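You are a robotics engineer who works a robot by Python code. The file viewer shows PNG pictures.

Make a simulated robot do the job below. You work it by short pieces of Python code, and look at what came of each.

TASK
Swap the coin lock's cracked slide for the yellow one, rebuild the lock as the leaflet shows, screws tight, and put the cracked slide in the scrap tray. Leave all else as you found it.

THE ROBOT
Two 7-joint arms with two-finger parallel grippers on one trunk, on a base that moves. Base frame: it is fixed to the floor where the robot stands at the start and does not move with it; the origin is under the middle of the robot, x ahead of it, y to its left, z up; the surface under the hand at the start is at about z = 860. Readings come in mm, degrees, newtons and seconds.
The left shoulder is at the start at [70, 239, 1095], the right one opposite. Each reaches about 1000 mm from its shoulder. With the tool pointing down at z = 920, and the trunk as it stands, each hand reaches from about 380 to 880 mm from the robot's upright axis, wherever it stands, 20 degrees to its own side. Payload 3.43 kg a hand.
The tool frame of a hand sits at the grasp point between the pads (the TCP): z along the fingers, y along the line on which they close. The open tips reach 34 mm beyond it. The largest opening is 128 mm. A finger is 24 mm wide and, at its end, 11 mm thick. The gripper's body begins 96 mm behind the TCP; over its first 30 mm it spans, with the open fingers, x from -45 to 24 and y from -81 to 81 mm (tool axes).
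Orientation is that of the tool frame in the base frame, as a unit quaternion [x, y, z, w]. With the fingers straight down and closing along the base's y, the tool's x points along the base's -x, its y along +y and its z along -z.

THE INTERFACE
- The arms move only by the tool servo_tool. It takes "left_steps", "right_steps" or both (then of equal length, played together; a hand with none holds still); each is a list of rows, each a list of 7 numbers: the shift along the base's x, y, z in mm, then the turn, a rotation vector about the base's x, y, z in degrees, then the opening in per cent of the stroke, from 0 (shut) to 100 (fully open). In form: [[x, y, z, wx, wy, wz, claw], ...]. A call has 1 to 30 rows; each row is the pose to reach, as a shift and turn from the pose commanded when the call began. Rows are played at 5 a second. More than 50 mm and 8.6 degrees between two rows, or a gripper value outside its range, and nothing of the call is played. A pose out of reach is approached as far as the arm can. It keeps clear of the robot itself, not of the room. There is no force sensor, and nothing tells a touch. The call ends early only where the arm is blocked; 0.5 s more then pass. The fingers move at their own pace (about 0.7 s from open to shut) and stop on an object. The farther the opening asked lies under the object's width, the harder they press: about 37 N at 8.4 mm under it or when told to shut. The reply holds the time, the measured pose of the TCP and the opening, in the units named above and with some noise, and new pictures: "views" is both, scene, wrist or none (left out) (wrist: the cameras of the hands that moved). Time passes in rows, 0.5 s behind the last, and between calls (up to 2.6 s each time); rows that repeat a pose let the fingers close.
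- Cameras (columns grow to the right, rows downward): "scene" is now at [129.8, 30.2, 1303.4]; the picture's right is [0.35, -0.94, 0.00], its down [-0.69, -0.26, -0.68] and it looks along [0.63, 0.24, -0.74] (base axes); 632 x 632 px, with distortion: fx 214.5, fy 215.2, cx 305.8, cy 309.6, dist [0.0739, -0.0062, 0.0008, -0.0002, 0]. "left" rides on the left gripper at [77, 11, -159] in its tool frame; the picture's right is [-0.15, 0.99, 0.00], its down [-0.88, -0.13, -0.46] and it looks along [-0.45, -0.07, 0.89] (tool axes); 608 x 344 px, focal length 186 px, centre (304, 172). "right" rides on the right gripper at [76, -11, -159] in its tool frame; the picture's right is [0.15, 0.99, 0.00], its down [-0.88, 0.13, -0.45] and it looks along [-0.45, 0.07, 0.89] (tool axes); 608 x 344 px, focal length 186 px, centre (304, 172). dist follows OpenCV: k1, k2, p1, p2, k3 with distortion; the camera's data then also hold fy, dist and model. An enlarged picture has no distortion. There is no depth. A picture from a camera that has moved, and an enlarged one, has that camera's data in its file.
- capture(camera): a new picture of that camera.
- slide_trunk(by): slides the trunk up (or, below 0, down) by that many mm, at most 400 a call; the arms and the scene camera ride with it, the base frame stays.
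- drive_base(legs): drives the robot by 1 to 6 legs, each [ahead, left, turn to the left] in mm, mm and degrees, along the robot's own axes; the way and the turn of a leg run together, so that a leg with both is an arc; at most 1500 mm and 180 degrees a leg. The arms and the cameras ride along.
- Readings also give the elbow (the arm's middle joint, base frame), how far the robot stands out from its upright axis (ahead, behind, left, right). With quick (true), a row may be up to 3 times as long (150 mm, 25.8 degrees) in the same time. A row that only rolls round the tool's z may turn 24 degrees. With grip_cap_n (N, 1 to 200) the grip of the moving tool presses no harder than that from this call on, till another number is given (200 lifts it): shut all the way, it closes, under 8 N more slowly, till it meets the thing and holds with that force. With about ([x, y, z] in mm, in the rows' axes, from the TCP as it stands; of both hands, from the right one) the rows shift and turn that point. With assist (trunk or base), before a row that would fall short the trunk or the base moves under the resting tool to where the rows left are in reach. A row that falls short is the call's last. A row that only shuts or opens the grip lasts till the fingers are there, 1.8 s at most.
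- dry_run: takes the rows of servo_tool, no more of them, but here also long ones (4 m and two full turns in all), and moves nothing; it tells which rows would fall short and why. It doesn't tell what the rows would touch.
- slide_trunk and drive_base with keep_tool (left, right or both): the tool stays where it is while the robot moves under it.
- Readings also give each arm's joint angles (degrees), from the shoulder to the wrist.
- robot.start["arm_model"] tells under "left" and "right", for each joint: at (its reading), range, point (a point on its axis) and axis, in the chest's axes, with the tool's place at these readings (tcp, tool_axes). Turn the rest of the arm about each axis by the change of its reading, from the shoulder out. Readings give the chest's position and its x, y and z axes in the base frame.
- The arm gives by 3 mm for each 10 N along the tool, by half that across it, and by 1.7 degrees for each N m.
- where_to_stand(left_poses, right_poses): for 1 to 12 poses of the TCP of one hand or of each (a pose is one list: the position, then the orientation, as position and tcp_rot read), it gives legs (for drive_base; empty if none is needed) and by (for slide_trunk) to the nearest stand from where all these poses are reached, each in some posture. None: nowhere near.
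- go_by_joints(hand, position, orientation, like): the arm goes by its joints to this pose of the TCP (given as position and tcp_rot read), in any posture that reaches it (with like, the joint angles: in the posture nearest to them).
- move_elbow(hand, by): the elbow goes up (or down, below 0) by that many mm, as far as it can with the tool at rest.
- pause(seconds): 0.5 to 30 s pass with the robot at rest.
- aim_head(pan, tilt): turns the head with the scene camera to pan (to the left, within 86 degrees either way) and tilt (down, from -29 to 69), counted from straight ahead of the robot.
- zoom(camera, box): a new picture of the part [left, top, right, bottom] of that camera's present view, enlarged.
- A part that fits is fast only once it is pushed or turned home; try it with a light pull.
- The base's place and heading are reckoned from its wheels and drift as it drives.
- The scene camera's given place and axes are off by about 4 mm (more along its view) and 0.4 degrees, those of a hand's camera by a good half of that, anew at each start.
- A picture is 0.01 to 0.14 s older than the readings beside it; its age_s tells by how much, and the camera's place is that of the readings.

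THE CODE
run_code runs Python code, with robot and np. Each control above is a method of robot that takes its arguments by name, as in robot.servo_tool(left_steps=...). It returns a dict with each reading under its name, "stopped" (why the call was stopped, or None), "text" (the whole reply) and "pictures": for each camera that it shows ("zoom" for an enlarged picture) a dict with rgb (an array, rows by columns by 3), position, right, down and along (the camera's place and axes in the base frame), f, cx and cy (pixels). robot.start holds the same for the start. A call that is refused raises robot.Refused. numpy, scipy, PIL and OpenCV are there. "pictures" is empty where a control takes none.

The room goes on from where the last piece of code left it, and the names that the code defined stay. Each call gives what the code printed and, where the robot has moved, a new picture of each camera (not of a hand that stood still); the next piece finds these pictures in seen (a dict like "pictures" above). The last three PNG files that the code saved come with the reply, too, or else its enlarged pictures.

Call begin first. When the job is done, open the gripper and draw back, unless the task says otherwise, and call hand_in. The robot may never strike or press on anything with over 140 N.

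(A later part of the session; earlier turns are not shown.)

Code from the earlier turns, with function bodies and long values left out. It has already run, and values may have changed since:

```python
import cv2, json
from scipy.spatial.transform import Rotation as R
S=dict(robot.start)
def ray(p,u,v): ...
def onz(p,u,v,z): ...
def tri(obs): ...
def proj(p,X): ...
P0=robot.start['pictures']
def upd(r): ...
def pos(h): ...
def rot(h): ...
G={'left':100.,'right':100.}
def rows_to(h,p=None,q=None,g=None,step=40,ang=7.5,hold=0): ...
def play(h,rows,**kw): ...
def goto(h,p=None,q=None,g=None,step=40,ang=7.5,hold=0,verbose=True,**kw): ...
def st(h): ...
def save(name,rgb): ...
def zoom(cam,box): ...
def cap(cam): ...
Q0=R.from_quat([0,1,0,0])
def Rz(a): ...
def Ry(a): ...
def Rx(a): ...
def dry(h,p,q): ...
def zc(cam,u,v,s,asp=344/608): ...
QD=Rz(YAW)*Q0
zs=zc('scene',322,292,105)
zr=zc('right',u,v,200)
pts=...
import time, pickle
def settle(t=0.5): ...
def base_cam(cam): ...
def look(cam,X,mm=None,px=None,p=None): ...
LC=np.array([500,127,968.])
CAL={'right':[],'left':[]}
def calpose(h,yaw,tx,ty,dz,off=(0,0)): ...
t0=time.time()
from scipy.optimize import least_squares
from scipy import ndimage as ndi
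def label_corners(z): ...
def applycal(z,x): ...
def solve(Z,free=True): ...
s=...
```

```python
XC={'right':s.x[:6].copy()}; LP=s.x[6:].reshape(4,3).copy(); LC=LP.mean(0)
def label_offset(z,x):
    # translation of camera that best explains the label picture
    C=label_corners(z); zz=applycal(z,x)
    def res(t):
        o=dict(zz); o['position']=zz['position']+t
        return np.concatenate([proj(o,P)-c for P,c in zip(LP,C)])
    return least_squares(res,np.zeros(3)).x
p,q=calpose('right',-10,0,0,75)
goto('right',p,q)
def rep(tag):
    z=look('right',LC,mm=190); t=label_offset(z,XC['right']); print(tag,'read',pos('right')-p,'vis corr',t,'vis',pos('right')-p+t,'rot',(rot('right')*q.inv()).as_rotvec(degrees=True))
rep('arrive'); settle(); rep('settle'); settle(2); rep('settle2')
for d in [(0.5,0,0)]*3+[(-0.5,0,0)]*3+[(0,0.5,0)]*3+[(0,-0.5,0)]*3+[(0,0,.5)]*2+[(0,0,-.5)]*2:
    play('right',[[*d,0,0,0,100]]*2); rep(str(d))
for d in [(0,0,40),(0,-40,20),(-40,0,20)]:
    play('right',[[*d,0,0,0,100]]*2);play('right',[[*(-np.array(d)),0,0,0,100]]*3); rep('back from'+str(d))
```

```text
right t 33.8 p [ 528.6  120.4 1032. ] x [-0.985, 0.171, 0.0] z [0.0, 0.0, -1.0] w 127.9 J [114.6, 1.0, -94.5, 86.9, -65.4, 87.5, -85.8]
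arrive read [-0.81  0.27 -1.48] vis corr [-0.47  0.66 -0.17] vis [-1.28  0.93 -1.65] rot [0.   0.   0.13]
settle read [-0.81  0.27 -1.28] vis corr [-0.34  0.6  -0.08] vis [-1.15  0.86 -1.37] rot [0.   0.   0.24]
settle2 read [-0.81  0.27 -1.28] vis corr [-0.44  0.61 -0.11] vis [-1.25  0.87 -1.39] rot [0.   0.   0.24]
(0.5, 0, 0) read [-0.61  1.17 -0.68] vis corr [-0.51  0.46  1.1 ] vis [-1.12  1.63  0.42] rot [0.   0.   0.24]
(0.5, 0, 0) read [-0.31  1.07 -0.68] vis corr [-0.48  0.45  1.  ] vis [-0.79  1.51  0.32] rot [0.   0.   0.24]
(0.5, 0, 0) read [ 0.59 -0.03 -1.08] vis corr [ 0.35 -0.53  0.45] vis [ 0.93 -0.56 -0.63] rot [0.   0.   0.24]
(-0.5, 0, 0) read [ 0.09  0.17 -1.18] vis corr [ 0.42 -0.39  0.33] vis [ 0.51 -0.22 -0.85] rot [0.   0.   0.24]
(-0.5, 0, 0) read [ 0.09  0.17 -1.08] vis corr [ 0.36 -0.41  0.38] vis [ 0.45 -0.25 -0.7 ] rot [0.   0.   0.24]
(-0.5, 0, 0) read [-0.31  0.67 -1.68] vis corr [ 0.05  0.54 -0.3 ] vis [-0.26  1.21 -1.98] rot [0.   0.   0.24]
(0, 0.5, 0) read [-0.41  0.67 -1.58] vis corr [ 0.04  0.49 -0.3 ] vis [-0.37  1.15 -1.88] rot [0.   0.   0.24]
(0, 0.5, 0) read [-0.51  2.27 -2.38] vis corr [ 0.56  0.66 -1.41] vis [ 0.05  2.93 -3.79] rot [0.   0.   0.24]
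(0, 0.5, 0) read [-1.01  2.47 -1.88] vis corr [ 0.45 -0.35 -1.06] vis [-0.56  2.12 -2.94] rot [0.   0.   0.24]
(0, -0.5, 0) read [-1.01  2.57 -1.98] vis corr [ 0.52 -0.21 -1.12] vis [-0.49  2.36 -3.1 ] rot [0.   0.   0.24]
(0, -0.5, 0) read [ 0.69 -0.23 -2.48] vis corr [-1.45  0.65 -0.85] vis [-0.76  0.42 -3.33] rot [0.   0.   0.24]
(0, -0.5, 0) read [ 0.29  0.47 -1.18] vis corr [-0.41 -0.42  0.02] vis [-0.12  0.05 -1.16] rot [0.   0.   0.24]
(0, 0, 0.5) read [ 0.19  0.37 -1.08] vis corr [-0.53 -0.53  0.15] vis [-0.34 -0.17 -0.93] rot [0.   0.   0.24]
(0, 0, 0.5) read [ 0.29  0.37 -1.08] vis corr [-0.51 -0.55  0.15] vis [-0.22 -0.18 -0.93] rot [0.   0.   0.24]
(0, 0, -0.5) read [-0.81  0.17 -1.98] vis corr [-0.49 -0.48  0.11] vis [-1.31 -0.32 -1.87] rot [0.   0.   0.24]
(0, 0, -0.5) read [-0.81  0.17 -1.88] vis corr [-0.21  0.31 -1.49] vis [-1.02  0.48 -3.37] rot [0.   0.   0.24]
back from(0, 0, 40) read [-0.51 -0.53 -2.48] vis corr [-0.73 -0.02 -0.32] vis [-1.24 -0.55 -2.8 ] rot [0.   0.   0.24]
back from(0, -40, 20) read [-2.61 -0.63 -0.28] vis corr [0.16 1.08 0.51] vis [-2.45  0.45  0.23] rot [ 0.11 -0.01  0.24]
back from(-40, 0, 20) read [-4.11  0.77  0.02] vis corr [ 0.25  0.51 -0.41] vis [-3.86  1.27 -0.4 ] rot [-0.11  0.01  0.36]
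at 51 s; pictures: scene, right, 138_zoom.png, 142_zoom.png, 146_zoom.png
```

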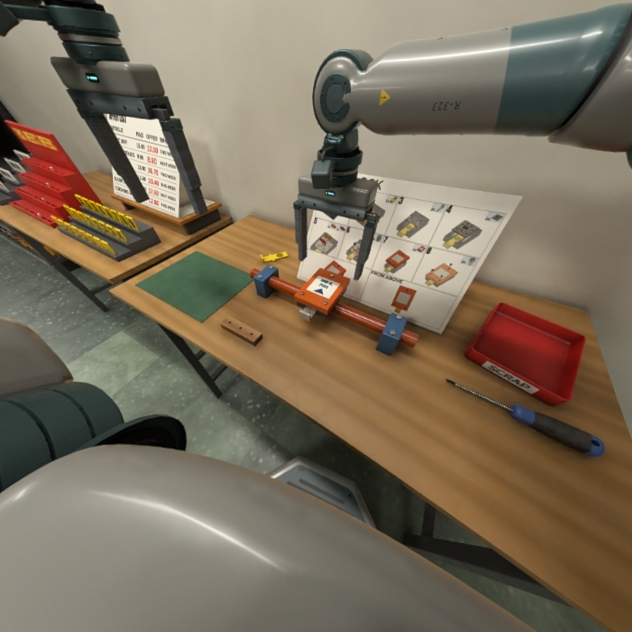

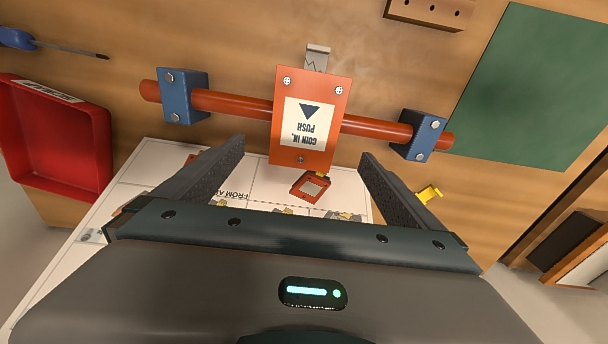

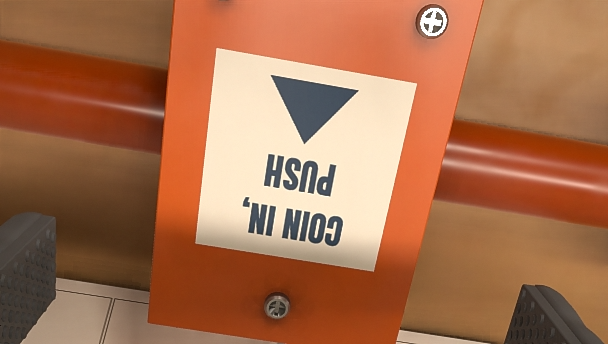

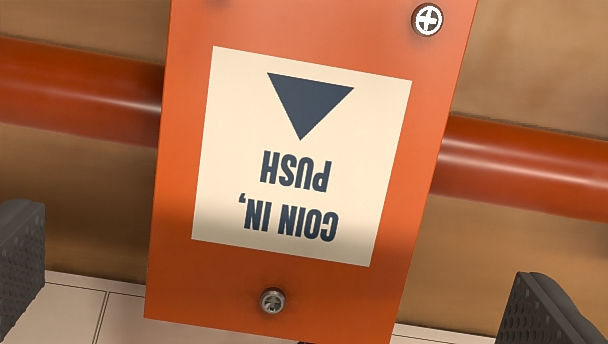

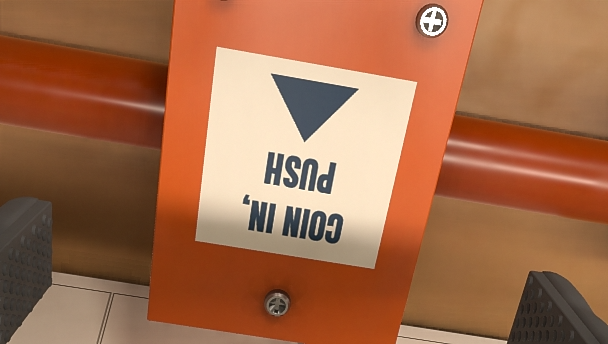

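```python
zref=look('right',LC,mm=190); zrefc=applycal(zref,XC['right'])
def rep(tag):
    z=look('right',LC,mm=190); C=label_corners(z)
    def res(t):
        o=dict(z); 
        for k in ('right','down','along'): o[k]=zrefc[k]
        o['position']=zrefc['position']+t
        return np.concatenate([proj(o,P)-c for P,c in zip(LP,C)])
    t=least_squares(res,np.zeros(3)).x
    M=np.array([z['right'],z['down'],z['along']]).T; M0=np.array([zref['right'],zref['down'],zref['along']]).T
    print(tag,'read',pos('right')-zref['tcp'],'camread',z['position']-zref['position'],'camrot',R.from_matrix(M@M0.T).as_rotvec(degrees=True),'vis',t)
rep('0')
for d in [(0.5,0,0)]*4+[(-0.5,0,0)]*4+[(0,0.5,0)]*4+[(0,-0.5,0)]*4+[(0,0,.5)]*3+[(0,0,-.5)]*3:
    play('right',[[*d,0,0,0,100]]*2); rep(str(d))
for d in [(0,0,40),(0,-40,20),(-40,0,20)]:
    play('right',[[*d,0,0,0,100]]*2);play('right',[[*(-np.array(d)),0,0,0,100]]*3); rep('back from'+str(d))
save('a.png',np.zeros((8,8,3)))
```

```text
0 read [0. 0. 0.] camread [0. 0. 0.] camrot [ 0. -0. -0.] vis [ 0.25  0.51 -0.42]
(0.5, 0, 0) read [1.9 0.1 0.3] camread [ 1.9  0.  -0.9] camrot [ 0.   -0.05 -0.13] vis [ 2.37  0.6  -0.61]
(0.5, 0, 0) read [ 3.6 -0.7  0.2] camread [ 4.2  1.4 -2. ] camrot [-0.02  0.01 -0.05] vis [ 4.27  0.73 -1.83]
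(0.5, 0, 0) read [ 4.9 -1.3 -1. ] camread [ 4.7  1.  -2.4] camrot [-0.06 -0.01 -0.04] vis [ 4.78  0.47 -1.62]
(0.5, 0, 0) read [ 5.  -0.3 -0.5] camread [ 4.9 -0.1 -1.6] camrot [-0.06 -0.12 -0.05] vis [ 5.52  0.19 -1.66]
(-0.5, 0, 0) read [ 5.  -0.3 -0.5] camread [ 5.  -0.1 -1.6] camrot [-0.05 -0.12 -0.05] vis [ 5.54  0.17 -1.65]
(-0.5, 0, 0) read [ 3.7  0.4 -1.1] camread [ 5.5  0.1 -2.7] camrot [-0.16 -0.05 -0.12] vis [ 4.89  0.46 -2.44]
(-0.5, 0, 0) read [ 4.3 -0.5 -1.8] camread [ 5.6 -0.4 -2.7] camrot [-0.16 -0.02 -0.12] vis [ 5.09 -0.07 -2.45]
(-0.5, 0, 0) read [ 3.1 -0.1 -0.4] camread [ 3.5  0.5 -2.9] camrot [ 0.01 -0.09 -0.15] vis [ 4.22  0.04 -2.47]
(0, 0.5, 0) read [ 2.9  0.  -0.4] camread [ 3.3  0.6 -2.8] camrot [ 0.01 -0.09 -0.15] vis [ 4.    0.21 -2.37]
(0, 0.5, 0) read [ 4.5  1.2 -1.8] camread [ 4.4  1.2 -2.9] camrot [-0.06 -0.04  0.01] vis [ 5.03  1.3  -3.28]
(0, 0.5, 0) read [ 4.5  1.2 -1.9] camread [ 4.3  1.1 -3. ] camrot [-0.05 -0.05  0.03] vis [ 5.09  1.35 -3.45]
(0, 0.5, 0) read [ 3.8  1.8 -2.4] camread [ 3.8  1.9 -3.6] camrot [-0.02 -0.1  -0.07] vis [ 4.48  1.61 -3.47]
(0, -0.5, 0) read [ 3.9  1.3 -1.1] camread [ 4.1  1.7 -2.7] camrot [-0.03 -0.13 -0.1 ] vis [ 4.47  2.48 -2.49]
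(0, -0.5, 0) read [ 2.3  1.  -1.6] camread [ 4.3  1.3 -2.8] camrot [ 0.02 -0.04 -0.11] vis [ 4.4   1.18 -2.38]
(0, -0.5, 0) read [ 2.3  0.9 -1.6] camread [ 4.4  1.3 -2.8] camrot [ 0.01 -0.03 -0.12] vis [ 4.43  1.04 -2.35]
(0, -0.5, 0) read [ 3.4 -0.4 -0.8] camread [ 2.9 -0.7 -2. ] camrot [ 0.02 -0.05 -0.07] vis [ 4.38 -0.47 -2.28]
(0, 0, 0.5) read [ 3.4 -0.4 -0.9] camread [ 3.  -0.7 -2. ] camrot [ 0.   -0.04 -0.07] vis [ 4.42 -0.55 -2.28]
(0, 0, 0.5) read [ 4.  -0.3  0.9] camread [ 4.4  0.8 -0.7] camrot [ 0.02 -0.14 -0.09] vis [ 4.57  0.15 -1.49]
(0, 0, 0.5) read [ 3.5 -0.8  1. ] camread [ 3.9  0.3 -0.7] camrot [ 0.03 -0.16 -0.08] vis [ 4.13 -0.23 -1.34]
(0, 0, -0.5) read [ 3.5 -0.8  1. ] camread [ 4.   0.3 -0.6] camrot [ 0.03 -0.16 -0.08] vis [ 4.15 -0.31 -1.32]
(0, 0, -0.5) read [ 3.6 -0.8  1. ] camread [ 4.   0.3 -0.6] camrot [ 0.03 -0.15 -0.09] vis [ 4.17 -0.3  -1.33]
(0, 0, -0.5) read [ 3.6 -0.1 -1.6] camread [ 3.6 -0.8 -3.2] camrot [ 0.   -0.09  0.03] vis [ 4.59 -0.45 -2.21]
back from(0, 0, 40) read [ 1.9 -2.4 -1.5] camread [ 2.9 -0.7 -3.4] camrot [ 0.04 -0.14 -0.06] vis [ 3.12 -0.96 -3.03]
back from(0, -40, 20) read [ 2.9 -1.2 -2.7] camread [ 3.  -0.2 -3.9] camrot [ 0.04 -0.1  -0.07] vis [ 3.04 -0.65 -3.61]
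back from(-40, 0, 20) read [ 4.1 -4.  -4.8] camread [ 3.4 -1.6 -5.2] camrot [-0.02 -0.1  -0.02] vis [ 3.54 -1.78 -5.45]
at 68 s; pictures: scene, right, a.png
```

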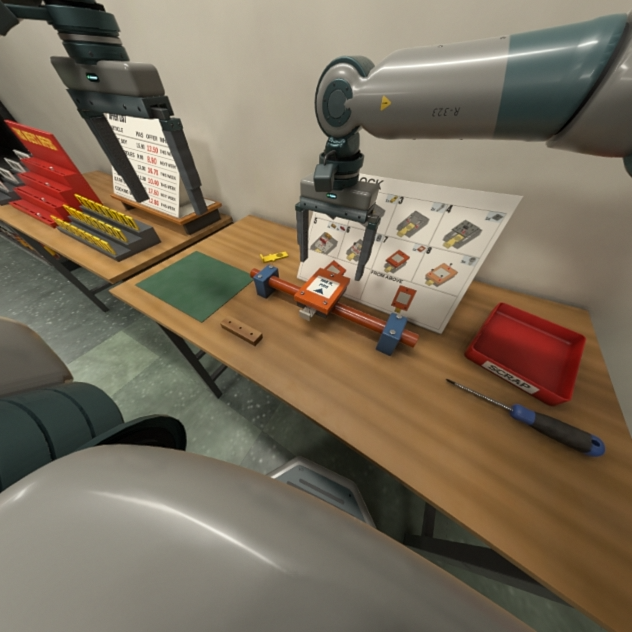

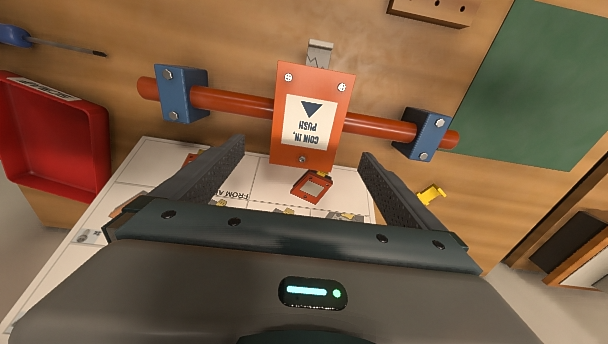

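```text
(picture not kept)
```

```python
def vis():
    z=look('right',LC,mm=190); C=label_corners(z)
    def res(t):
        o=dict(z); 
        for k in ('right','down','along'): o[k]=zrefc[k]
        o['position']=zrefc['position']+t
        return np.concatenate([proj(o,P)-c for P,c in zip(LP,C)])
    return least_squares(res,np.zeros(3)).x
def rep(tag):
    print(tag,'read',pos('right')-zref['tcp'],'vis',vis(),S['right_joint angles'],S['chest position'],S['trunk travel left (down, up)'][0])
rep('now')
Z=[0,0,0,0,0,0,100]
for i in range(3): play('right',[Z]*5); rep('hold5')
for i in range(2): play('right',[Z]*20); rep('hold20')
for k in range(3):
    for d in [(0,0,20),(0,0,-20)]:
        play('right',[[*d,0,0,0,100]]*4); rep(str(d))
for k in range(3):
    play('right',[[0,0,20,0,0,0,100]]*2+[[0,0,10,0,0,0,100],[0,0,5,0,0,0,100],[0,0,2,0,0,0,100]]+[Z]*3); rep('updown')
save('a.png',np.zeros((8,8,3)))
```

```text
now read [ 4.1 -4.  -4.8] vis [ 3.54 -1.78 -5.45] [113.9, 1.3, -94.1, 87.3, -66.2, 87.8, -85.5] [4.5, 2.8, 1094.8] -575.0
hold5 read [ 3.4 -1.9 -4.1] vis [ 4.23 -1.74 -5.76] [113.9, 1.3, -94.1, 87.4, -66.2, 87.8, -85.5] [5.0, 2.9, 1094.8] -575.0
hold5 read [ 3.3 -1.9 -4.1] vis [ 4.2  -1.72 -5.79] [113.9, 1.3, -94.1, 87.4, -66.2, 87.8, -85.5] [5.0, 2.9, 1094.8] -575.0
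hold5 read [ 3.3 -1.9 -4.1] vis [ 4.2  -1.72 -5.79] [113.9, 1.3, -94.1, 87.4, -66.2, 87.8, -85.5] [5.0, 2.9, 1094.8] -575.0
hold20 read [ 3.3 -1.9 -4.1] vis [ 4.2  -1.72 -5.79] [113.9, 1.3, -94.1, 87.4, -66.2, 87.8, -85.5] [5.0, 2.9, 1094.8] -575.0
hold20 read [ 3.3 -1.9 -4.1] vis [ 4.2  -1.72 -5.79] [113.9, 1.3, -94.1, 87.4, -66.2, 87.8, -85.5] [5.0, 2.9, 1094.8] -575.0
(0, 0, 20) read [ 2.7 -1.6 16.6] vis [ 3.2  -0.62 15.86] [115.9, 1.0, -93.6, 85.8, -64.2, 88.9, -86.5] [5.1, 2.9, 1094.5] -575.0
(0, 0, -20) read [ 0.9 -0.8 -3. ] vis [ 2.45 -0.3  -4.04] [114.5, 1.1, -94.5, 87.3, -65.6, 87.4, -85.5] [5.1, 3.0, 1094.5] -575.0
(0, 0, 20) read [ 0.7 -2.1 16.3] vis [ 2.35 -1.03 16.1 ] [115.7, 1.1, -93.3, 86.1, -64.4, 89.1, -86.2] [5.1, 3.0, 1094.5] -575.0
(0, 0, -20) read [ 1.6 -1.6 -3.5] vis [ 2.28 -0.65 -4.47] [114.2, 1.2, -94.2, 87.4, -65.9, 87.6, -85.4] [4.8, 2.9, 1094.5] -575.0
(0, 0, 20) read [ 2.1 -1.6 16.4] vis [ 3.78 -0.85 16.41] [115.5, 1.1, -93.0, 85.8, -64.7, 89.5, -86.3] [5.1, 3.0, 1094.5] -575.0
(0, 0, -20) read [ 2.9 -0.5 -0.8] vis [ 2.   -0.28 -2.22] [114.1, 1.2, -93.7, 87.3, -66.0, 88.0, -85.3] [4.8, 2.9, 1094.5] -575.0
updown read [ 4.7  0.1 -0.5] vis [ 4.6   0.81 -2.12] [114.5, 0.9, -94.3, 86.7, -65.6, 87.7, -85.9] [5.0, 3.0, 1094.7] -575.0
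updown read [ 4.3 -1.  -1.3] vis [ 4.54 -0.74 -3.07] [114.2, 1.2, -94.1, 87.0, -66.0, 87.9, -85.7] [5.0, 2.9, 1094.7] -575.0
updown read [ 4.3 -0.7 -1.1] vis [ 4.38 -0.51 -2.77] [114.5, 1.1, -94.6, 86.9, -65.5, 87.4, -85.9] [5.0, 2.9, 1095.2] -575.0
at 91 s; pictures: scene, a.png
```

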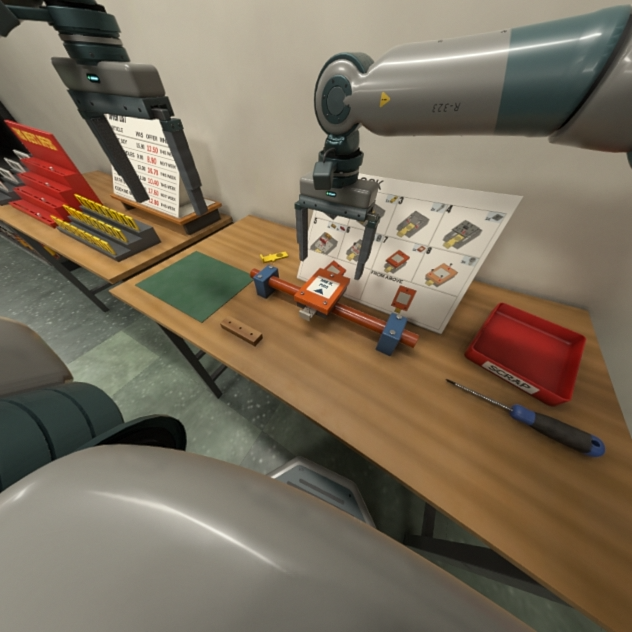

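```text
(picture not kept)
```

```python
goto('right',[470,-100,1100],QD); goto('right',[440,-300,1080],QD)
goto('left',[500,300,1090],QD)
for a in [(-10,0,0,65),(-10,0,0,120),(-50,0,0,65),(-50,0,-20,75),(-10,0,-25,75),(-10,20,0,85),(-10,-20,0,85),(-10,0,15,75),(30,0,0,65),(70,0,0,65),(30,0,-20,75),(30,15,10,85),(-10,0,0,50)]:
    p,q=calpose('left',*a)
    r=goto('left',p,q,verbose=False,hold=1); settle()
    z=look('left',LC,mm=190); CAL['left'].append(z)
    print(a,pos('left')-p,np.round((rot('left')*q.inv()).as_rotvec(degrees=True),2),S['left_joint angles'])
    if r['stopped']: break
for z in CAL['left']: z['C']=label_corners(z)
for fr in (False,True):
    s=solve(CAL['left'],fr); print(s.x[:6]); print(s.x[6:].reshape(4,3)); rr=s.fun[:-6].reshape(-1,4,2); print(rr.mean(1).round(2).tolist(), rr.std())
save('a.png',CAL['left'][-1]['rgb'])
```

```text
right t 92.5 p [ 469.8  -98.9 1100.5] x [-0.988, 0.154, 0.004] z [-0.004, 0.002, -1.0] w 127.9 J [121.2, 30.6, -89.5, 112.5, -58.8, 94.3, -87.9]
right t 94.2 p [ 439.2 -303.7 1079.4] x [-0.988, 0.152, -0.002] z [0.002, -0.0, -1.0] w 127.9 J [121.0, 59.1, -89.7, 122.6, -61.8, 103.3, -104.3]
left t 96.3 p [ 499.   300.1 1093.4] x [-0.99, 0.142, -0.004] z [0.004, -0.0, -1.0] w 128.0 J [127.3, 53.5, -101.3, 111.7, 117.1, -99.5, 49.9]
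(-10, 0, 0, 65) [-1.81 -0.13 -2.78] [ 0.36  0.2  -0.33] [119.5, 31.4, -103.0, 110.0, 114.5, -85.0, 64.2]
(-10, 0, 0, 120) [ 1.79 -0.43 -2.28] [-0.11  0.01 -0.33] [122.8, 30.9, -99.7, 105.4, 118.9, -90.1, 61.7]
(-50, 0, 0, 65) [-0.86 -0.02  3.22] [0.   0.   0.31] [115.5, 30.6, -96.3, 110.9, 112.7, -88.7, 29.1]
(-50, 0, -20, 75) [-0.3   0.97 -0.01] [0.11 0.13 0.04] [114.6, 44.4, -91.2, 125.8, 102.8, -75.7, 32.8]
(-10, 0, -25, 75) [-0.49 -1.54 -1.52] [-0.15 -0.27 -0.02] [121.8, 38.4, -97.1, 133.7, 91.3, -79.9, 86.0]
(-10, 20, 0, 85) [ 0.54 -0.1   0.65] [0.24 0.11 0.01] [120.9, 17.8, -102.7, 105.7, 111.6, -99.6, 72.2]
(-10, -20, 0, 85) [1.74 0.94 0.15] [-0.14 -0.27 -0.2 ] [109.8, 45.0, -90.6, 109.1, 118.9, -81.1, 54.9]
(-10, 0, 15, 75) [-1.09 -0.31  0.95] [ 0.43 -0.05  0.11] [112.6, 26.6, -98.7, 94.4, 122.6, -98.5, 57.4]
(30, 0, 0, 65) [-0.84  0.13 -0.18] [-0.36  0.02  0.13] [120.9, 34.0, -104.3, 111.4, 114.8, -84.1, 103.2]
(70, 0, 0, 65) [-1.24  0.23 -0.38] [-0.07  0.09 -0.36] [126.4, 34.3, -111.0, 113.9, 117.5, -79.7, 141.3]
(30, 0, -20, 75) [ 1.48 -0.49 -0.71] [ 0.1  -0.01  0.15] [130.0, 27.3, -108.2, 123.7, 102.9, -83.0, 119.9]
(30, 15, 10, 85) [-0.87 -0.67  0.06] [-0.03 -0.38  0.02] [118.6, 23.7, -107.2, 91.9, 126.4, -98.7, 94.7]
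(-10, 0, 0, 50) [-0.81 -1.53  0.42] [ 0.24  0.09 -0.1 ] [116.0, 31.9, -100.0, 110.5, 111.8, -86.6, 65.9]
[ 0.   -0.   -0.    0.    0.01  0.  ]
[[468.74  98.41 957.68]
 [528.35  86.9  957.79]
 [539.81 146.56 957.51]
 [480.15 158.06 957.34]]
[[0.39, -0.14], [1.09, 1.83], [2.33, 1.4], [1.87, 1.46], [-0.24, -0.39], [-0.19, -1.4], [-0.53, -0.68], [0.35, -1.13], [0.23, -1.25], [0.45, -0.97], [0.94, -1.01], [-0.03, -0.45], [-0.68, 0.48]] 1.0286663977992647
[ 0.4  -2.53 -1.04 -0.46  0.24  0.26]
[[468.26  99.82 956.79]
 [528.11  88.11 957.07]
 [539.76 148.08 957.15]
 [479.86 159.71 956.89]]
[[0.16, -0.15], [0.5, 1.36], [1.27, 0.62], [0.73, 0.62], [-0.59, -0.62], [-0.86, -1.63], [-0.78, -0.76], [0.08, -1.09], [0.15, -0.2], [-0.17, 0.97], [0.76, -0.29], [-0.41, 0.59], [-0.84, 0.57]] 0.7671033808124873
at 125 s; pictures: scene, right, left, a.png
```

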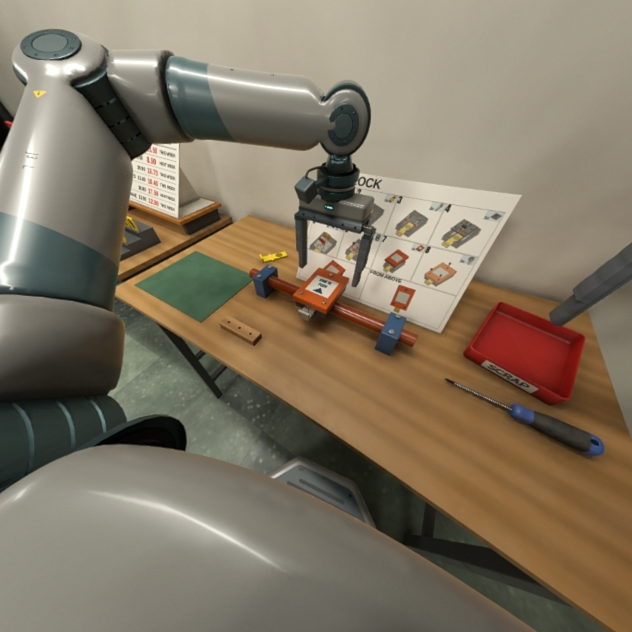

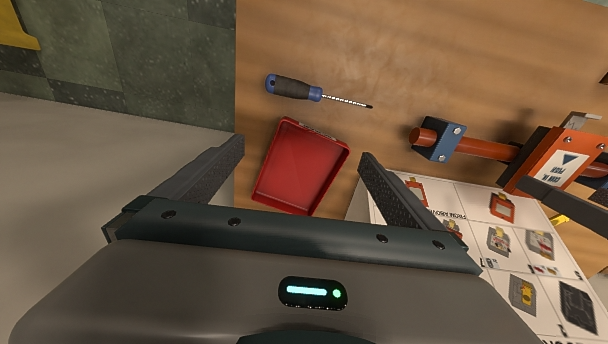

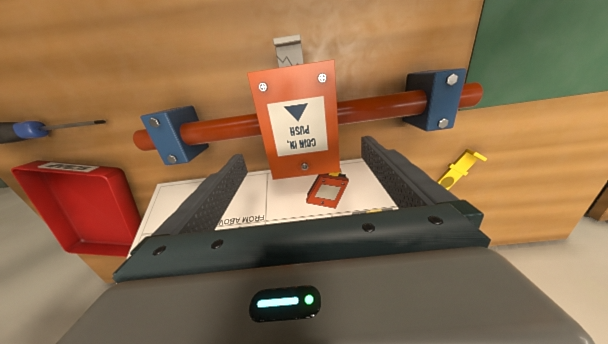

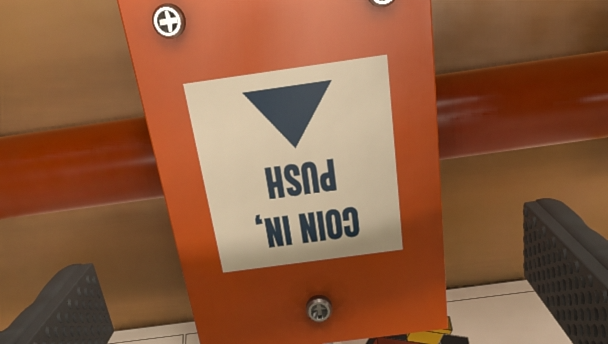

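```python
XC['left']=s.x[:6].copy(); LP=(LP+s.x[6:].reshape(4,3))/2; LP[:,2]=LP[:,2].mean(); LC=LP.mean(0); print(LP)
def vis(h='left'):
    z=look(h,LC,mm=190); t=label_offset(z,XC[h]); zz=applycal(z,XC[h])
    return zz['position']+t
v0=vis(); cum=np.zeros(3); p0=pos('left')
def stepv(rows,tag=''):
    global cum
    play('left',[[*d,0,0,0,100] for d in rows]); cum=cum+np.array(rows[-1]); v=vis()-v0
    print(tag,'cmd',cum,'err',v-cum,'readerr',pos('left')-p0-cum,S['chest position'],S['left_joint angles'])
for i in range(8): stepv([(0.3,0,0)])
for i in range(5): stepv([(0,1,0)])
for i in range(5): stepv([(0,0,2)])
for i in range(2):
    stepv([(0,0,-k) for k in range(1,11)],'down')
    stepv([(0,0,k) for k in range(1,11)],'up')
save('a.png',np.zeros((8,8,3)))
```

```text
[[468.75  99.94 957.73]
 [528.65  88.51 957.73]
 [540.06 148.48 957.73]
 [480.12 159.87 957.73]]
 cmd [0.3 0.  0. ] err [-0.31 -0.04  0.01] readerr [-0.3  0.   0. ] [3.8, -0.6, 1095.1] [116.0, 31.9, -100.0, 110.5, 111.8, -86.6, 65.9]
 cmd [0.6 0.  0. ] err [-0.14  0.96  0.23] readerr [1.7 2.1 0.3] [3.8, -0.6, 1095.1] [116.0, 32.0, -100.0, 110.4, 111.8, -86.7, 65.8]
 cmd [0.9 0.  0. ] err [-0.55  1.19  0.23] readerr [1.3 2.2 0.3] [3.8, -0.6, 1095.1] [116.0, 32.0, -99.9, 110.5, 111.8, -86.7, 65.8]
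 cmd [1.2 0.  0. ] err [ 0.31  1.18 -0.14] readerr [0.5 1.8 0.3] [3.8, -0.6, 1095.1] [115.9, 32.0, -100.0, 110.4, 111.7, -86.7, 65.7]
 cmd [1.5 0.  0. ] err [ 0.26  1.22 -0.39] readerr [0.4 1.8 0.1] [3.8, -0.6, 1095.1] [115.9, 32.0, -100.0, 110.4, 111.7, -86.7, 65.7]
 cmd [1.8 0.  0. ] err [-0.08  1.23 -0.41] readerr [0.1 1.8 0.1] [3.8, -0.6, 1095.1] [115.9, 32.0, -100.0, 110.4, 111.7, -86.7, 65.7]
 cmd [2.1 0.  0. ] err [-0.41  1.23 -0.39] readerr [-0.3  1.8  0.1] [3.8, -0.6, 1095.1] [115.9, 32.0, -100.0, 110.4, 111.7, -86.7, 65.7]
 cmd [2.4 0.  0. ] err [ 0.1   0.42 -0.23] readerr [ 1.6  2.  -1.2] [3.9, -0.7, 1095.1] [115.9, 31.9, -100.0, 110.1, 111.7, -86.7, 65.6]
 cmd [2.4 1.  0. ] err [0.14 0.42 0.14] readerr [ 2.1  1.1 -0.6] [3.8, -0.6, 1095.1] [115.9, 32.0, -100.0, 110.2, 111.7, -86.8, 65.5]
 cmd [2.4 2.  0. ] err [ 0.46  0.87 -0.69] readerr [ 2.7  2.4 -1. ] [3.8, -0.6, 1095.1] [115.8, 32.2, -100.0, 110.2, 111.6, -86.8, 65.4]
 cmd [2.4 3.  0. ] err [ 0.25  0.66 -0.72] readerr [0.2 1.5 0. ] [3.8, -0.6, 1095.1] [115.8, 32.3, -100.0, 110.3, 111.6, -86.8, 65.4]
 cmd [2.4 4.  0. ] err [-0.57  0.17 -0.43] readerr [ 0.5  1.6 -0.1] [3.8, -0.6, 1095.1] [115.9, 32.5, -100.0, 110.5, 111.6, -86.8, 65.4]
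 cmd [2.4 5.  0. ] err [-0.05  0.98 -0.09] readerr [0.8 0.9 0.1] [3.8, -0.6, 1095.1] [115.9, 32.6, -100.0, 110.4, 111.6, -86.9, 65.2]
 cmd [2.4 5.  2. ] err [-0.29  1.16 -0.13] readerr [1.7 2.3 0.7] [3.8, -0.6, 1095.1] [116.0, 32.6, -99.8, 110.3, 111.8, -87.1, 65.1]
 cmd [2.4 5.  4. ] err [-0.19  0.79 -0.84] readerr [ 1.7  1.6 -1.1] [3.8, -0.6, 1095.1] [116.1, 32.6, -99.8, 110.2, 111.9, -87.2, 65.1]
 cmd [2.4 5.  6. ] err [-0.44  0.7  -0.59] readerr [ 0.2  1.9 -0.2] [3.8, -0.6, 1095.1] [116.2, 32.6, -99.6, 110.1, 112.1, -87.4, 65.1]
 cmd [2.4 5.  8. ] err [-0.15  1.03 -0.41] readerr [1.4 1.6 0.1] [3.8, -0.6, 1095.1] [116.4, 32.5, -99.5, 109.9, 112.3, -87.6, 64.9]
 cmd [ 2.4  5.  10. ] err [ 0.39  1.09 -0.11] readerr [2.3 1.4 0.9] [3.8, -0.6, 1095.1] [116.5, 32.5, -99.4, 109.7, 112.5, -87.8, 64.8]
down cmd [2.4 5.  0. ] err [ 0.75  1.94 -0.17] readerr [ 2.4  2.6 -0.1] [3.9, -0.6, 1095.1] [115.6, 32.7, -99.7, 110.3, 111.5, -87.1, 65.1]
up cmd [ 2.4  5.  10. ] err [0.12 1.23 0.48] readerr [0.9 1.4 0. ] [3.8, -0.6, 1095.2] [116.3, 32.5, -99.1, 109.7, 112.4, -88.0, 64.9]
down cmd [2.4 5.  0. ] err [ 0.76  1.16 -0.29] readerr [ 1.7  3.5 -0.4] [3.8, -0.6, 1095.1] [115.4, 32.7, -99.4, 110.3, 111.4, -87.3, 65.3]
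up cmd [ 2.4  5.  10. ] err [0.87 1.43 0.22] readerr [2.9 1.2 0.3] [3.8, -0.6, 1095.1] [116.1, 32.6, -98.8, 109.6, 112.2, -88.3, 64.8]
at 143 s; pictures: scene, left, a.png
```

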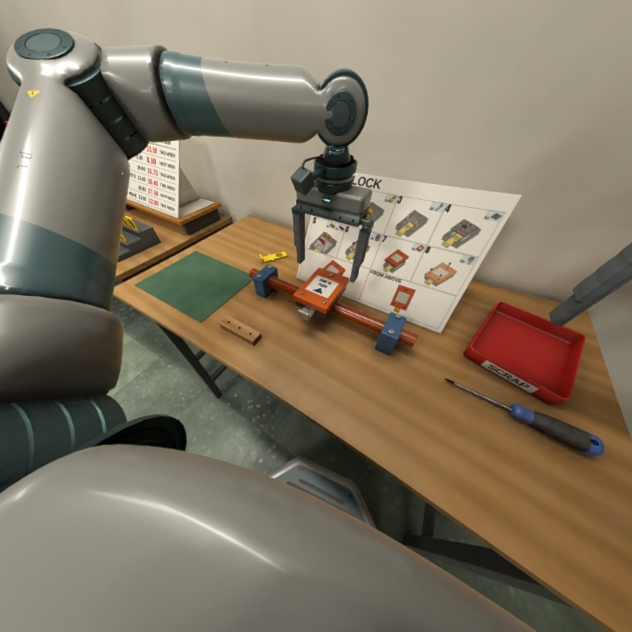

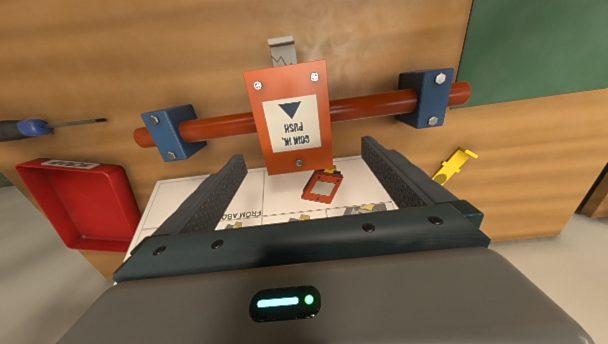

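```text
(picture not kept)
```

```python
CMD={}; ERR={'left':[],'right':[]}
def resync(h):
    CMD[h]=[pos(h),rot(h)]; ERR[h]=[]
resync('left'); resync('right')
CMD['left'][0]=p0+cum+np.array([1.4,1.7,0])
def cp(h): return CMD[h][0].copy()
def cq(h): return CMD[h][1]
def playp(h,poses,gs=None,**kw):
    """poses: list of (p,q) absolute"""
    P,Q=CMD[h]; rows=[]
    for i,(p,q) in enumerate(poses):
        g=G[h] if gs is None else (gs[i] if np.ndim(gs) else gs)
        rows.append([*map(float,np.array(p)-P),*map(float,(q*Q.inv()).as_rotvec(degrees=True)),float(g)])
    r=upd(robot.servo_tool(**{h+'_steps':rows},**kw)); G[h]=rows[-1][6]
    CMD[h]=[np.array(poses[-1][0],float),poses[-1][1]]
    e=pos(h)-CMD[h][0]; er=(rot(h)*CMD[h][1].inv()).as_rotvec(degrees=True)
    if r.get('stopped') or 'short' in r['text']:
        print(r['text'][:400]); print('resync',h,e,er); resync(h); r['bad']=True
    else: ERR[h].append(np.r_[e,er])
    return r
def interp(p0,q0,p1,q1,step=40,ang=7.5,n=None):
    d=np.array(p1,float)-p0; w=(q1*q0.inv()).as_rotvec(degrees=True)
    n=n or max(1,int(np.ceil(max(np.linalg.norm(d)/step,np.linalg.norm(w)/ang)-1e-6)))
    return [(p0+d*(i+1)/n,R.from_rotvec(w*(i+1)/n,degrees=True)*q0) for i in range(n)]
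def goto(h,p=None,q=None,g=None,step=40,ang=7.5,hold=1,verbose=True,**kw):
    p=cp(h) if p is None else np.array(p,float); q=cq(h) if q is None else q
    L=interp(cp(h),cq(h),p,q,step,ang); L+=[L[-1]]*hold
    for i in range(0,len(L),30):
        r=playp(h,L[i:i+30],g,**kw)
        if r.get('bad'): break
    if verbose: st(h)
    return r
def rel(h,d,**kw): return goto(h,cp(h)+np.array(d,float),**kw)
def st(h):
    print(h,'t',S['time_s'],'cmd',cp(h),'err',pos(h)-cp(h),'rerr',(rot(h)*cq(h).inv()).as_rotvec(degrees=True),'w',S[h+'_width'],'J',S[h+'_joint angles'])
def grip(h,mm,n=4,**kw):
    return playp(h,[(cp(h),cq(h))]*n,min(100,max(0,mm/1.28)),**kw)
def L(h,X,mm,**kw):
    z=look(h,X,mm=mm,**kw)
    return applycal(z,XC[h]) if h in XC else z
YAW=-10.8; QD=Rz(YAW)*Q0
goto('left',[430,300,1010],QD)
goto('right',[450,-280,960],QD)
sd1=L('right',[410,-280,872],300); b1=L('left',[380,297,875],160)
goto('left',[430,350,1010],QD); goto('left',[430,350,950],Rz(20)*QD)
goto('right',[440,-230,960],Rz(20)*Rx(20)*QD)
sd2=L('right',[410,-280,872],300); b2=L('left',[380,297,875],160)
save('a.png',np.vstack([np.hstack([sd1['rgb'],sd2['rgb']]),np.hstack([b1['rgb'],b2['rgb']])]))
```

```text
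left t 144.9 cmd [ 430.  300. 1010.] err [0.7 0.9 1.1] rerr [-0.22  0.14  0.13] w 128.0 J [120.7, 61.6, -99.1, 129.5, 112.6, -94.5, 57.1]
right t 146.3 cmd [ 450. -280.  960.] err [-1.8  2.7  1.4] rerr [-0.15 -0.33  0.36] w 127.9 J [111.3, 58.2, -96.8, 130.2, -74.6, 91.5, -98.1]
left t 148.1 cmd [ 430.  350. 1010.] err [0.3 1.6 0.3] rerr [-0.21  0.25  0.13] w 128.0 J [121.9, 67.8, -100.3, 127.5, 111.4, -98.0, 49.5]
left t 149.4 cmd [430. 350. 950.] err [1.  0.9 1.2] rerr [-0.11 -0.01 -0.02] w 128.0 J [116.6, 69.3, -104.8, 131.2, 103.6, -91.5, 70.1]
right t 150.9 cmd [ 440. -230.  960.] err [0.2 2.7 1.2] rerr [ 0.1  -0.17  0.32] w 127.9 J [102.9, 61.0, -90.4, 127.0, -64.8, 80.1, -123.7]
at 151 s; pictures: scene, right, left, a.png
```

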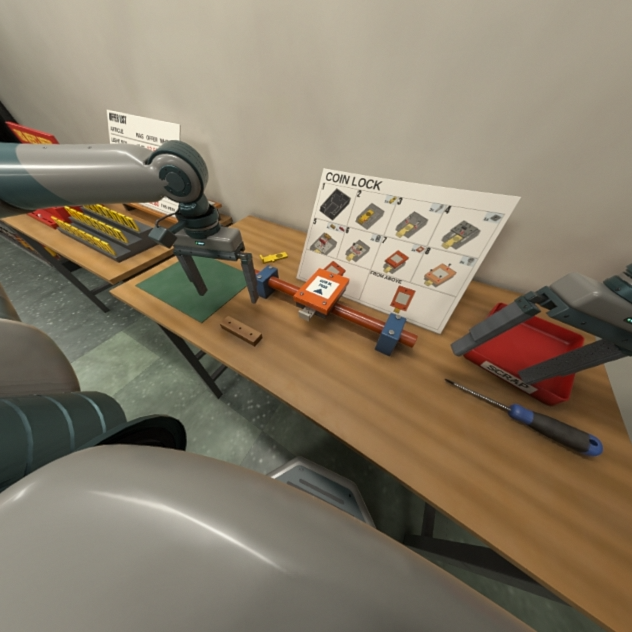

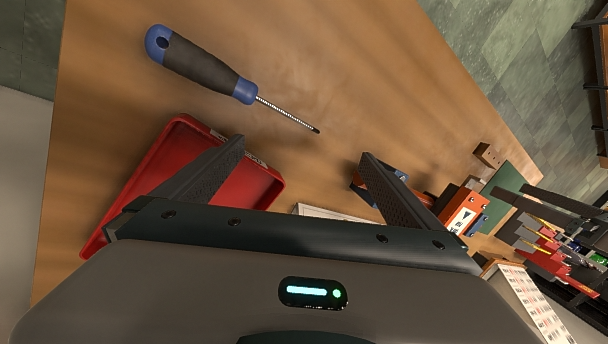

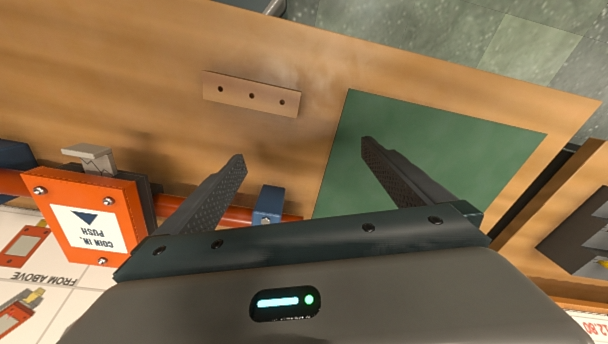

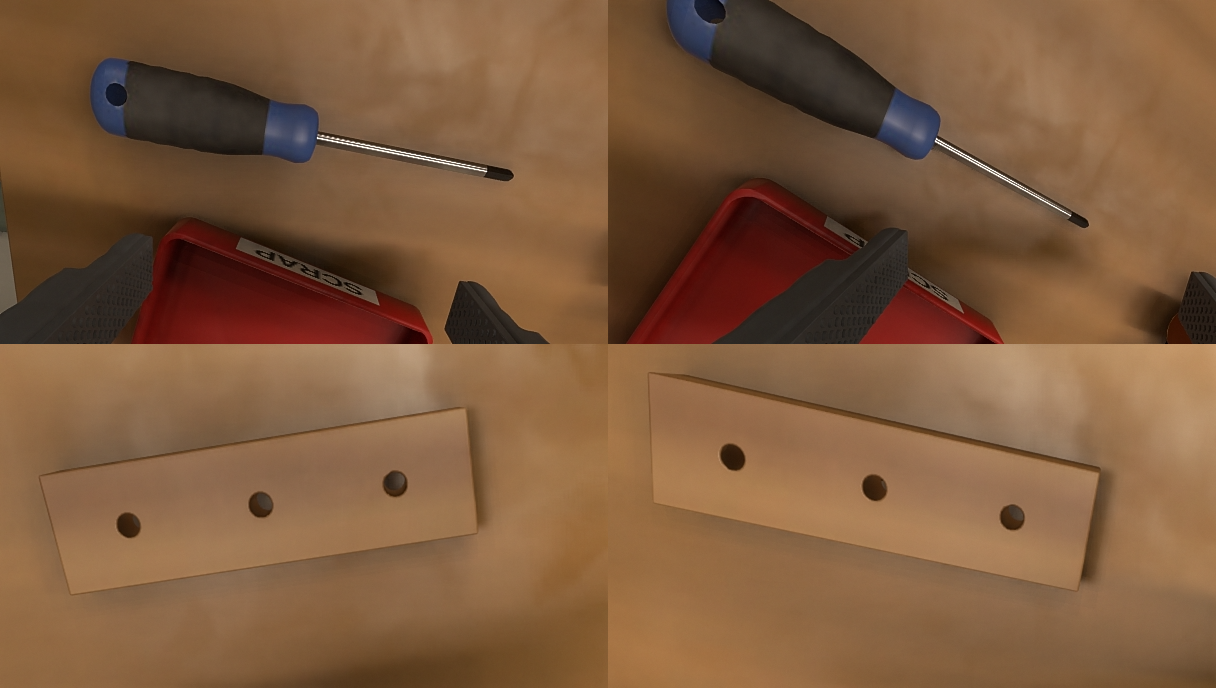

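```python
for n,a,b in [('tip',(514,176),(1089-608,225)),('neck',(318,135),(937-608,140)),('hole',(116,95),(710-608,8)),('black',(487,172),(1070-608,215))]:
    print(n,tri([(sd1,*a),(sd2,*b)]))
for n,a,b in [('h1',(128.5,525-344),(733-608,457-344)),('h2',(261,504.5-344),(874.5-608,488-344)),('h3',(395,483.5-344),(1012.5-608,517-344)),('c1',(40,477-344),(649-608,373-344)),('c2',(466,408-344),(1100-608,470-344)),('c3',(477,533-344),(1078-608,590-344)),('c4',(71,594-344),(654-608,502-344))]:
    print(n,tri([(b1,*a),(b2,*b)]))
for uv in [(91,92),(110,58),(105,135),(130,60),(126,137),(180,69),(175,146),(270,100),(264,155),(305,106),(300,163)]:
    print(uv,onz(sd1,*uv,877))
pl=applycal(seen['left'],XC['left'])
print([onz(pl,*uv,861) for uv in [(349,88),(547,133)]])
print(tri([(pl,349,88),(applycal(P0['left'],XC['left']),285,74)]),tri([(pl,547,133),(applycal(P0['left'],XC['left']),415,80)]))
pl0=applycal(P0['left'],XC['left']);print([onz(pl0,*uv,861) for uv in [(285,74),(415,80),(285,168),(398,171)]])
```

```text
tip (array([ 416.77, -172.29,  866.62]), [0.46, 0.46])
neck (array([ 393.89, -272.39,  877.88]), [0.26, 0.26])
hole (array([ 373.41, -359.12,  894.94]), [0.3, 0.3])
black (array([ 414.18, -186.42,  866.32]), [0.74, 0.74])
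h1 (array([366.14, 252.84, 870.06]), [0.86, 0.86])
h2 (array([373.29, 288.42, 868.66]), [0.76, 0.76])
h3 (array([380.92, 324.09, 861.4 ]), [0.62, 0.62])
c1 (array([347.39, 236.39, 871.64]), [1.06, 1.06])
c2 (array([369.72, 348.41, 850.85]), [0.95, 0.95])
c3 (array([401.73, 341.94, 854.97]), [0.39, 0.39])
c4 (array([377.23, 230.24, 871.13]), [0.87, 0.87])
(91, 92) [ 372.15 -376.79  877.  ]
(110, 58) [ 358.87 -365.04  877.  ]
(105, 135) [ 390.65 -374.41  877.  ]
(130, 60) [ 359.93 -356.21  877.  ]
(126, 137) [ 391.84 -364.51  877.  ]
(180, 69) [ 364.16 -334.26  877.  ]
(175, 146) [ 396.57 -341.61  877.  ]
(270, 100) [ 378.01 -294.41  877.  ]
(264, 155) [ 401.96 -298.9   877.  ]
(305, 106) [ 381.02 -278.28  877.  ]
(300, 163) [ 406.18 -281.55  877.  ]
[array([363.14, 406.15, 861.  ]), array([416.34, 684.19, 861.  ])]
(array([364.15, 404.79, 865.7 ]), [1.3, 1.3]) (array([416.37, 676.82, 866.25]), [1.47, 1.47])
[array([365.33, 404.1 , 861.  ]), array([418.34, 679.32, 861.  ]), array([583.84, 360.57, 861.  ]), array([639.15, 661.34, 861.  ])]
at 151 s; pictures: none, as the robot has not moved
```

```python
SDtip=np.array([416.8,-172.3,866.5]); SDend=np.array([370.5,-375.5,877.5])
a=(SDtip-SDend); print(np.linalg.norm(a),np.degrees(np.arctan2(a[1],a[0]))); a/=np.linalg.norm(a)
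goto('right',[440,-230,1060],QD); goto('right',[380,-560,1130],QD)
yaw_sd=np.degrees(np.arctan2(a[1],a[0]))-180
qL=Rz(yaw_sd)*Q0; print(qL.as_matrix())
gp=SDend+a*95
goto('left',[430,350,1060],QD)
def dryc(h,poses):
    P,Q=CMD[h]
    rows=[[*map(float,np.array(p)-P),*map(float,(q*Q.inv()).as_rotvec(degrees=True)),G[h]] for p,q in poses]
    return robot.dry_run(**{h+'_steps':rows})['text']
qH=R.from_rotvec(qL.apply([0,1,0])*90,degrees=True)*qL
if qH.apply([1,0,0])[2]>0: qH=R.from_rotvec(-qL.apply([0,1,0])*90,degrees=True)*qL
print(qH.as_matrix())
print(dryc('left',[([420,0,1060],Rz(-50)*Q0),(gp+[0,0,120],qL),(gp+[0,0,23],qL),(gp+[0,0,150],qL),([420,-170,1060],qH)]))
```

```text
208.6981791966571 77.16405120825152
right t 152.4 cmd [ 440. -230. 1060.] err [-2.   1.6  0.2] rerr [-0.02 -0.23  0.25] w 127.9 J [121.2, 49.9, -92.4, 125.5, -61.5, 95.7, -93.0]
time_s: 155.7
left_position: [429.9, 348.2, 950.7]
left_tcp_rot: [-0.08, 0.997, 0.0, 0.0]
left_width: 128.0
left_joint angles: [116.7, 69.2, -104.7, 131.1, 103.7, -91.5, 70.0]
left_elbow: [238.4, 629.0, 1170.8]
right_position: [385.0, -521.8, 1122.0]
right_tcp_rot: [0.091, 0.996, 0.0, 0.002]
right_width: 127.9
right_joint angles: [168.5, 78.1, -134.6, 110.4, -65.3, 115.8, -137.5]
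right_elbow: [115
resync right [ 5.  38.2 -8. ] [-0.02 -0.23  0.36]
right t 155.7 cmd [ 385.  -521.8 1122. ] err [0. 0. 0.] rerr [0. 0. 0.] w 127.9 J [168.5, 78.1, -134.6, 110.4, -65.3, 115.8, -137.5]
[[ 0.22  0.98  0.  ]
 [ 0.98 -0.22  0.  ]
 [ 0.    0.   -1.  ]]
left t 157.3 cmd [ 430.  350. 1060.] err [2.6 0.5 0. ] rerr [-0.23  0.02  0.25] w 128.0 J [126.0, 66.0, -98.0, 123.6, 116.1, -102.1, 49.0]
[[-0.    0.98 -0.22]
 [-0.   -0.22 -0.98]
 [-1.   -0.    0.  ]]
every row is in reach
at 157 s; pictures: scene, right, left
```

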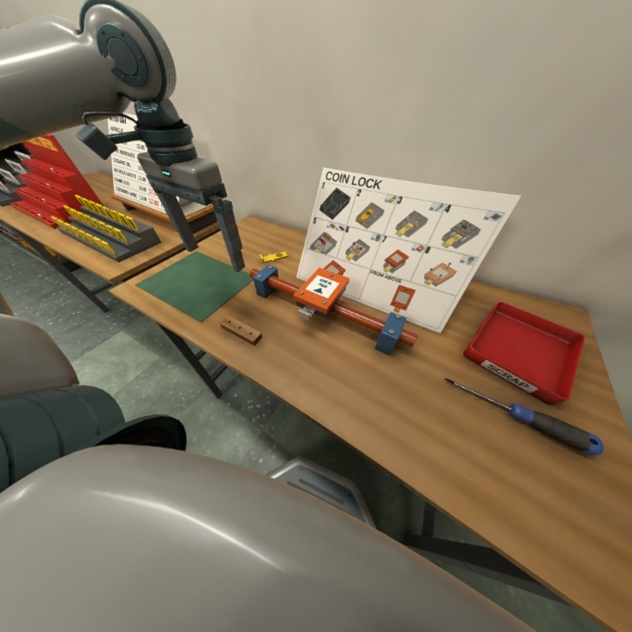

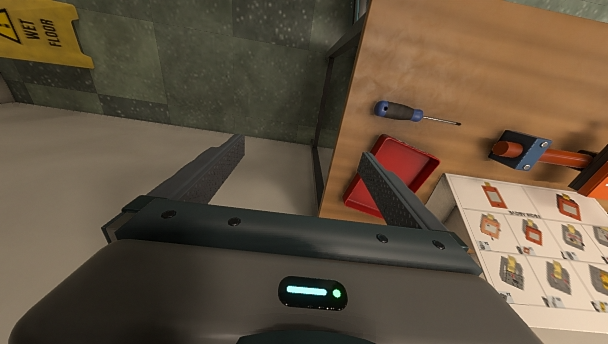

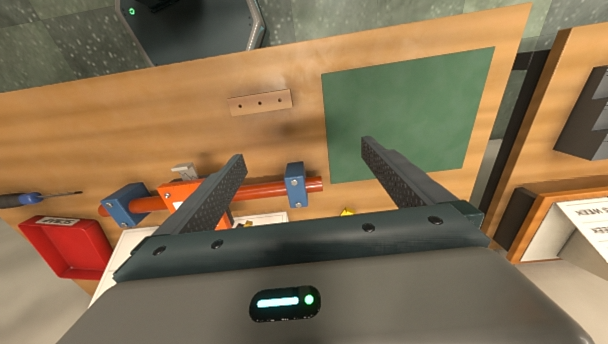

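```python
goto('right',[400,-560,1030],QD)
goto('left',[420,0,1060],Rz(-50)*Q0)
goto('left',gp+[30,0,130],Rz(30)*qL)
sd3=L('left',[400,-240,872],300)
goto('left',gp+[0,0,90],qL)
sd4=L('left',[400,-240,872],330)
save('a.png',np.hstack([sd3['rgb'],sd4['rgb']]))
```

```text
right t 158.5 cmd [ 400. -560. 1030.] err [ 1.7 -0.4 -0.1] rerr [0.25 0.21 0.02] w 127.9 J [156.9, 86.6, -130.9, 111.2, -76.7, 112.7, -143.2]
left t 161.0 cmd [ 420.    0. 1060.] err [ 1.9 -0.3 -0.8] rerr [-0.21  0.1   0.1 ] w 128.0 J [119.9, 17.9, -89.4, 115.7, 119.7, -86.4, 47.2]
left t 164.0 cmd [ 421.58 -283.   1002.49] err [ 1.02 -1.5   0.61] rerr [0.14 0.18 0.33] w 128.0 J [113.2, -20.9, -90.5, 76.1, 113.2, -86.7, 23.8]
left t 165.2 cmd [ 391.58 -283.    962.49] err [-0.18  0.5   1.31] rerr [-0.    0.    0.08] w 128.0 J [108.7, -21.1, -89.8, 83.1, 108.0, -85.6, 0.9]
at 165 s; pictures: scene, right, left, a.png
```

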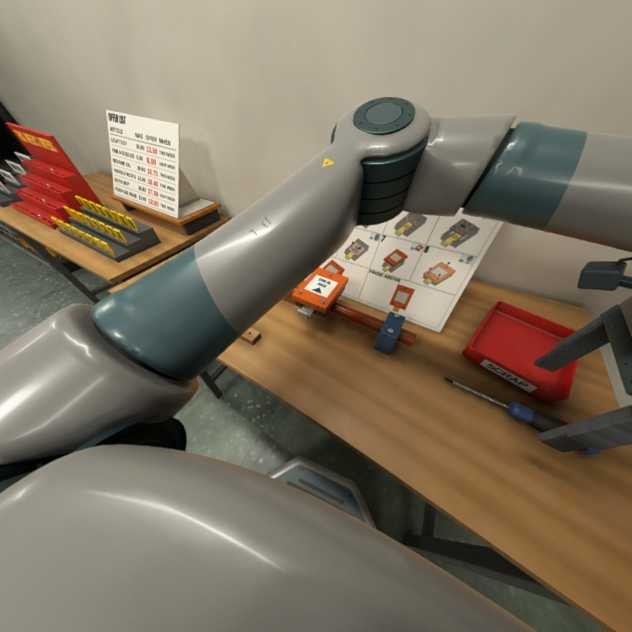

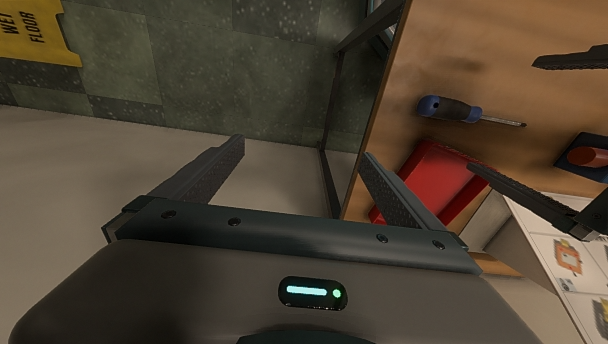

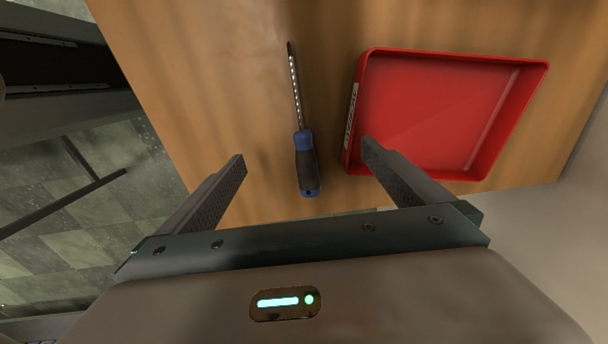

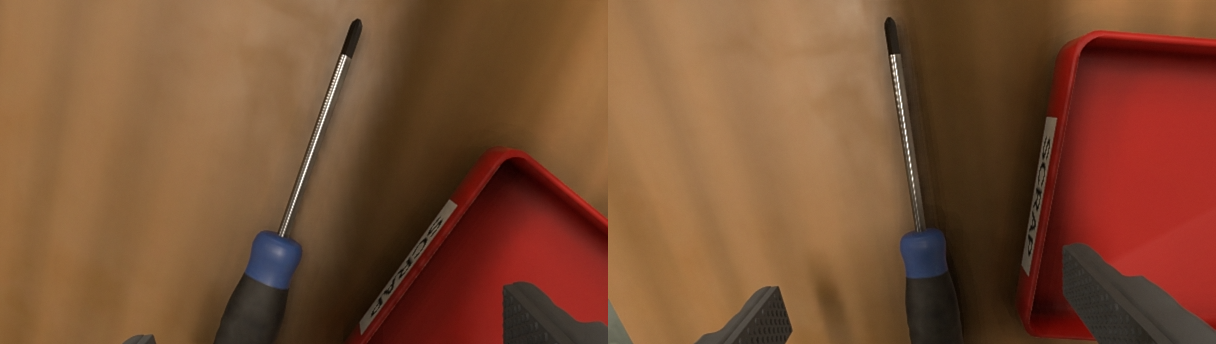

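```python
sd5=L('right',[395,-270,872],260)
print('tip',tri([(sd1,514,176),(sd2,1089-608,225),(sd3,358,18),(sd4,890-608,17)]))
print('black',tri([(sd1,487,172),(sd2,1070-608,215),(sd3,346,55),(sd4,895-608,54)]))
print('neck',tri([(sd1,316,135),(sd2,935-608,139),(sd3,283,236),(sd4,921-608,231)]))
grip('left',50)
pl=applycal(cap('left'),XC['left'])
zf=L('left',cp('left')+cq('left').apply([0,0,34]),110)
save('a.png',np.hstack([sd5['rgb'],zf['rgb']]))
w=S['left_width']
for sx in (-12,12):
  for sy in (-w/2,w/2,-w/2-11,w/2+11): print(sx,sy,proj(zf,pos('left')+rot('left').apply([sx,sy,34])))
```

```text
tip (array([ 417.63, -170.76,  863.03]), [0.23, 0.85, 0.65, 1.13])
black (array([ 414.45, -186.08,  865.31]), [0.65, 0.84, 0.53, 0.65])
neck (array([ 394.51, -272.72,  868.79]), [0.67, 0.62, 0.29, 0.18])
-12 -24.85 [170.58 257.04]
-12 24.85 [435.87 220.73]
-12 -35.85 [112.94 264.93]
-12 35.85 [495.69 212.55]
12 -24.85 [143.72 136.65]
12 24.85 [423.05  96.41]
12 -35.85 [ 83.09 145.38]
12 35.85 [486.1   87.33]
at 167 s; pictures: scene, left, a.png
```

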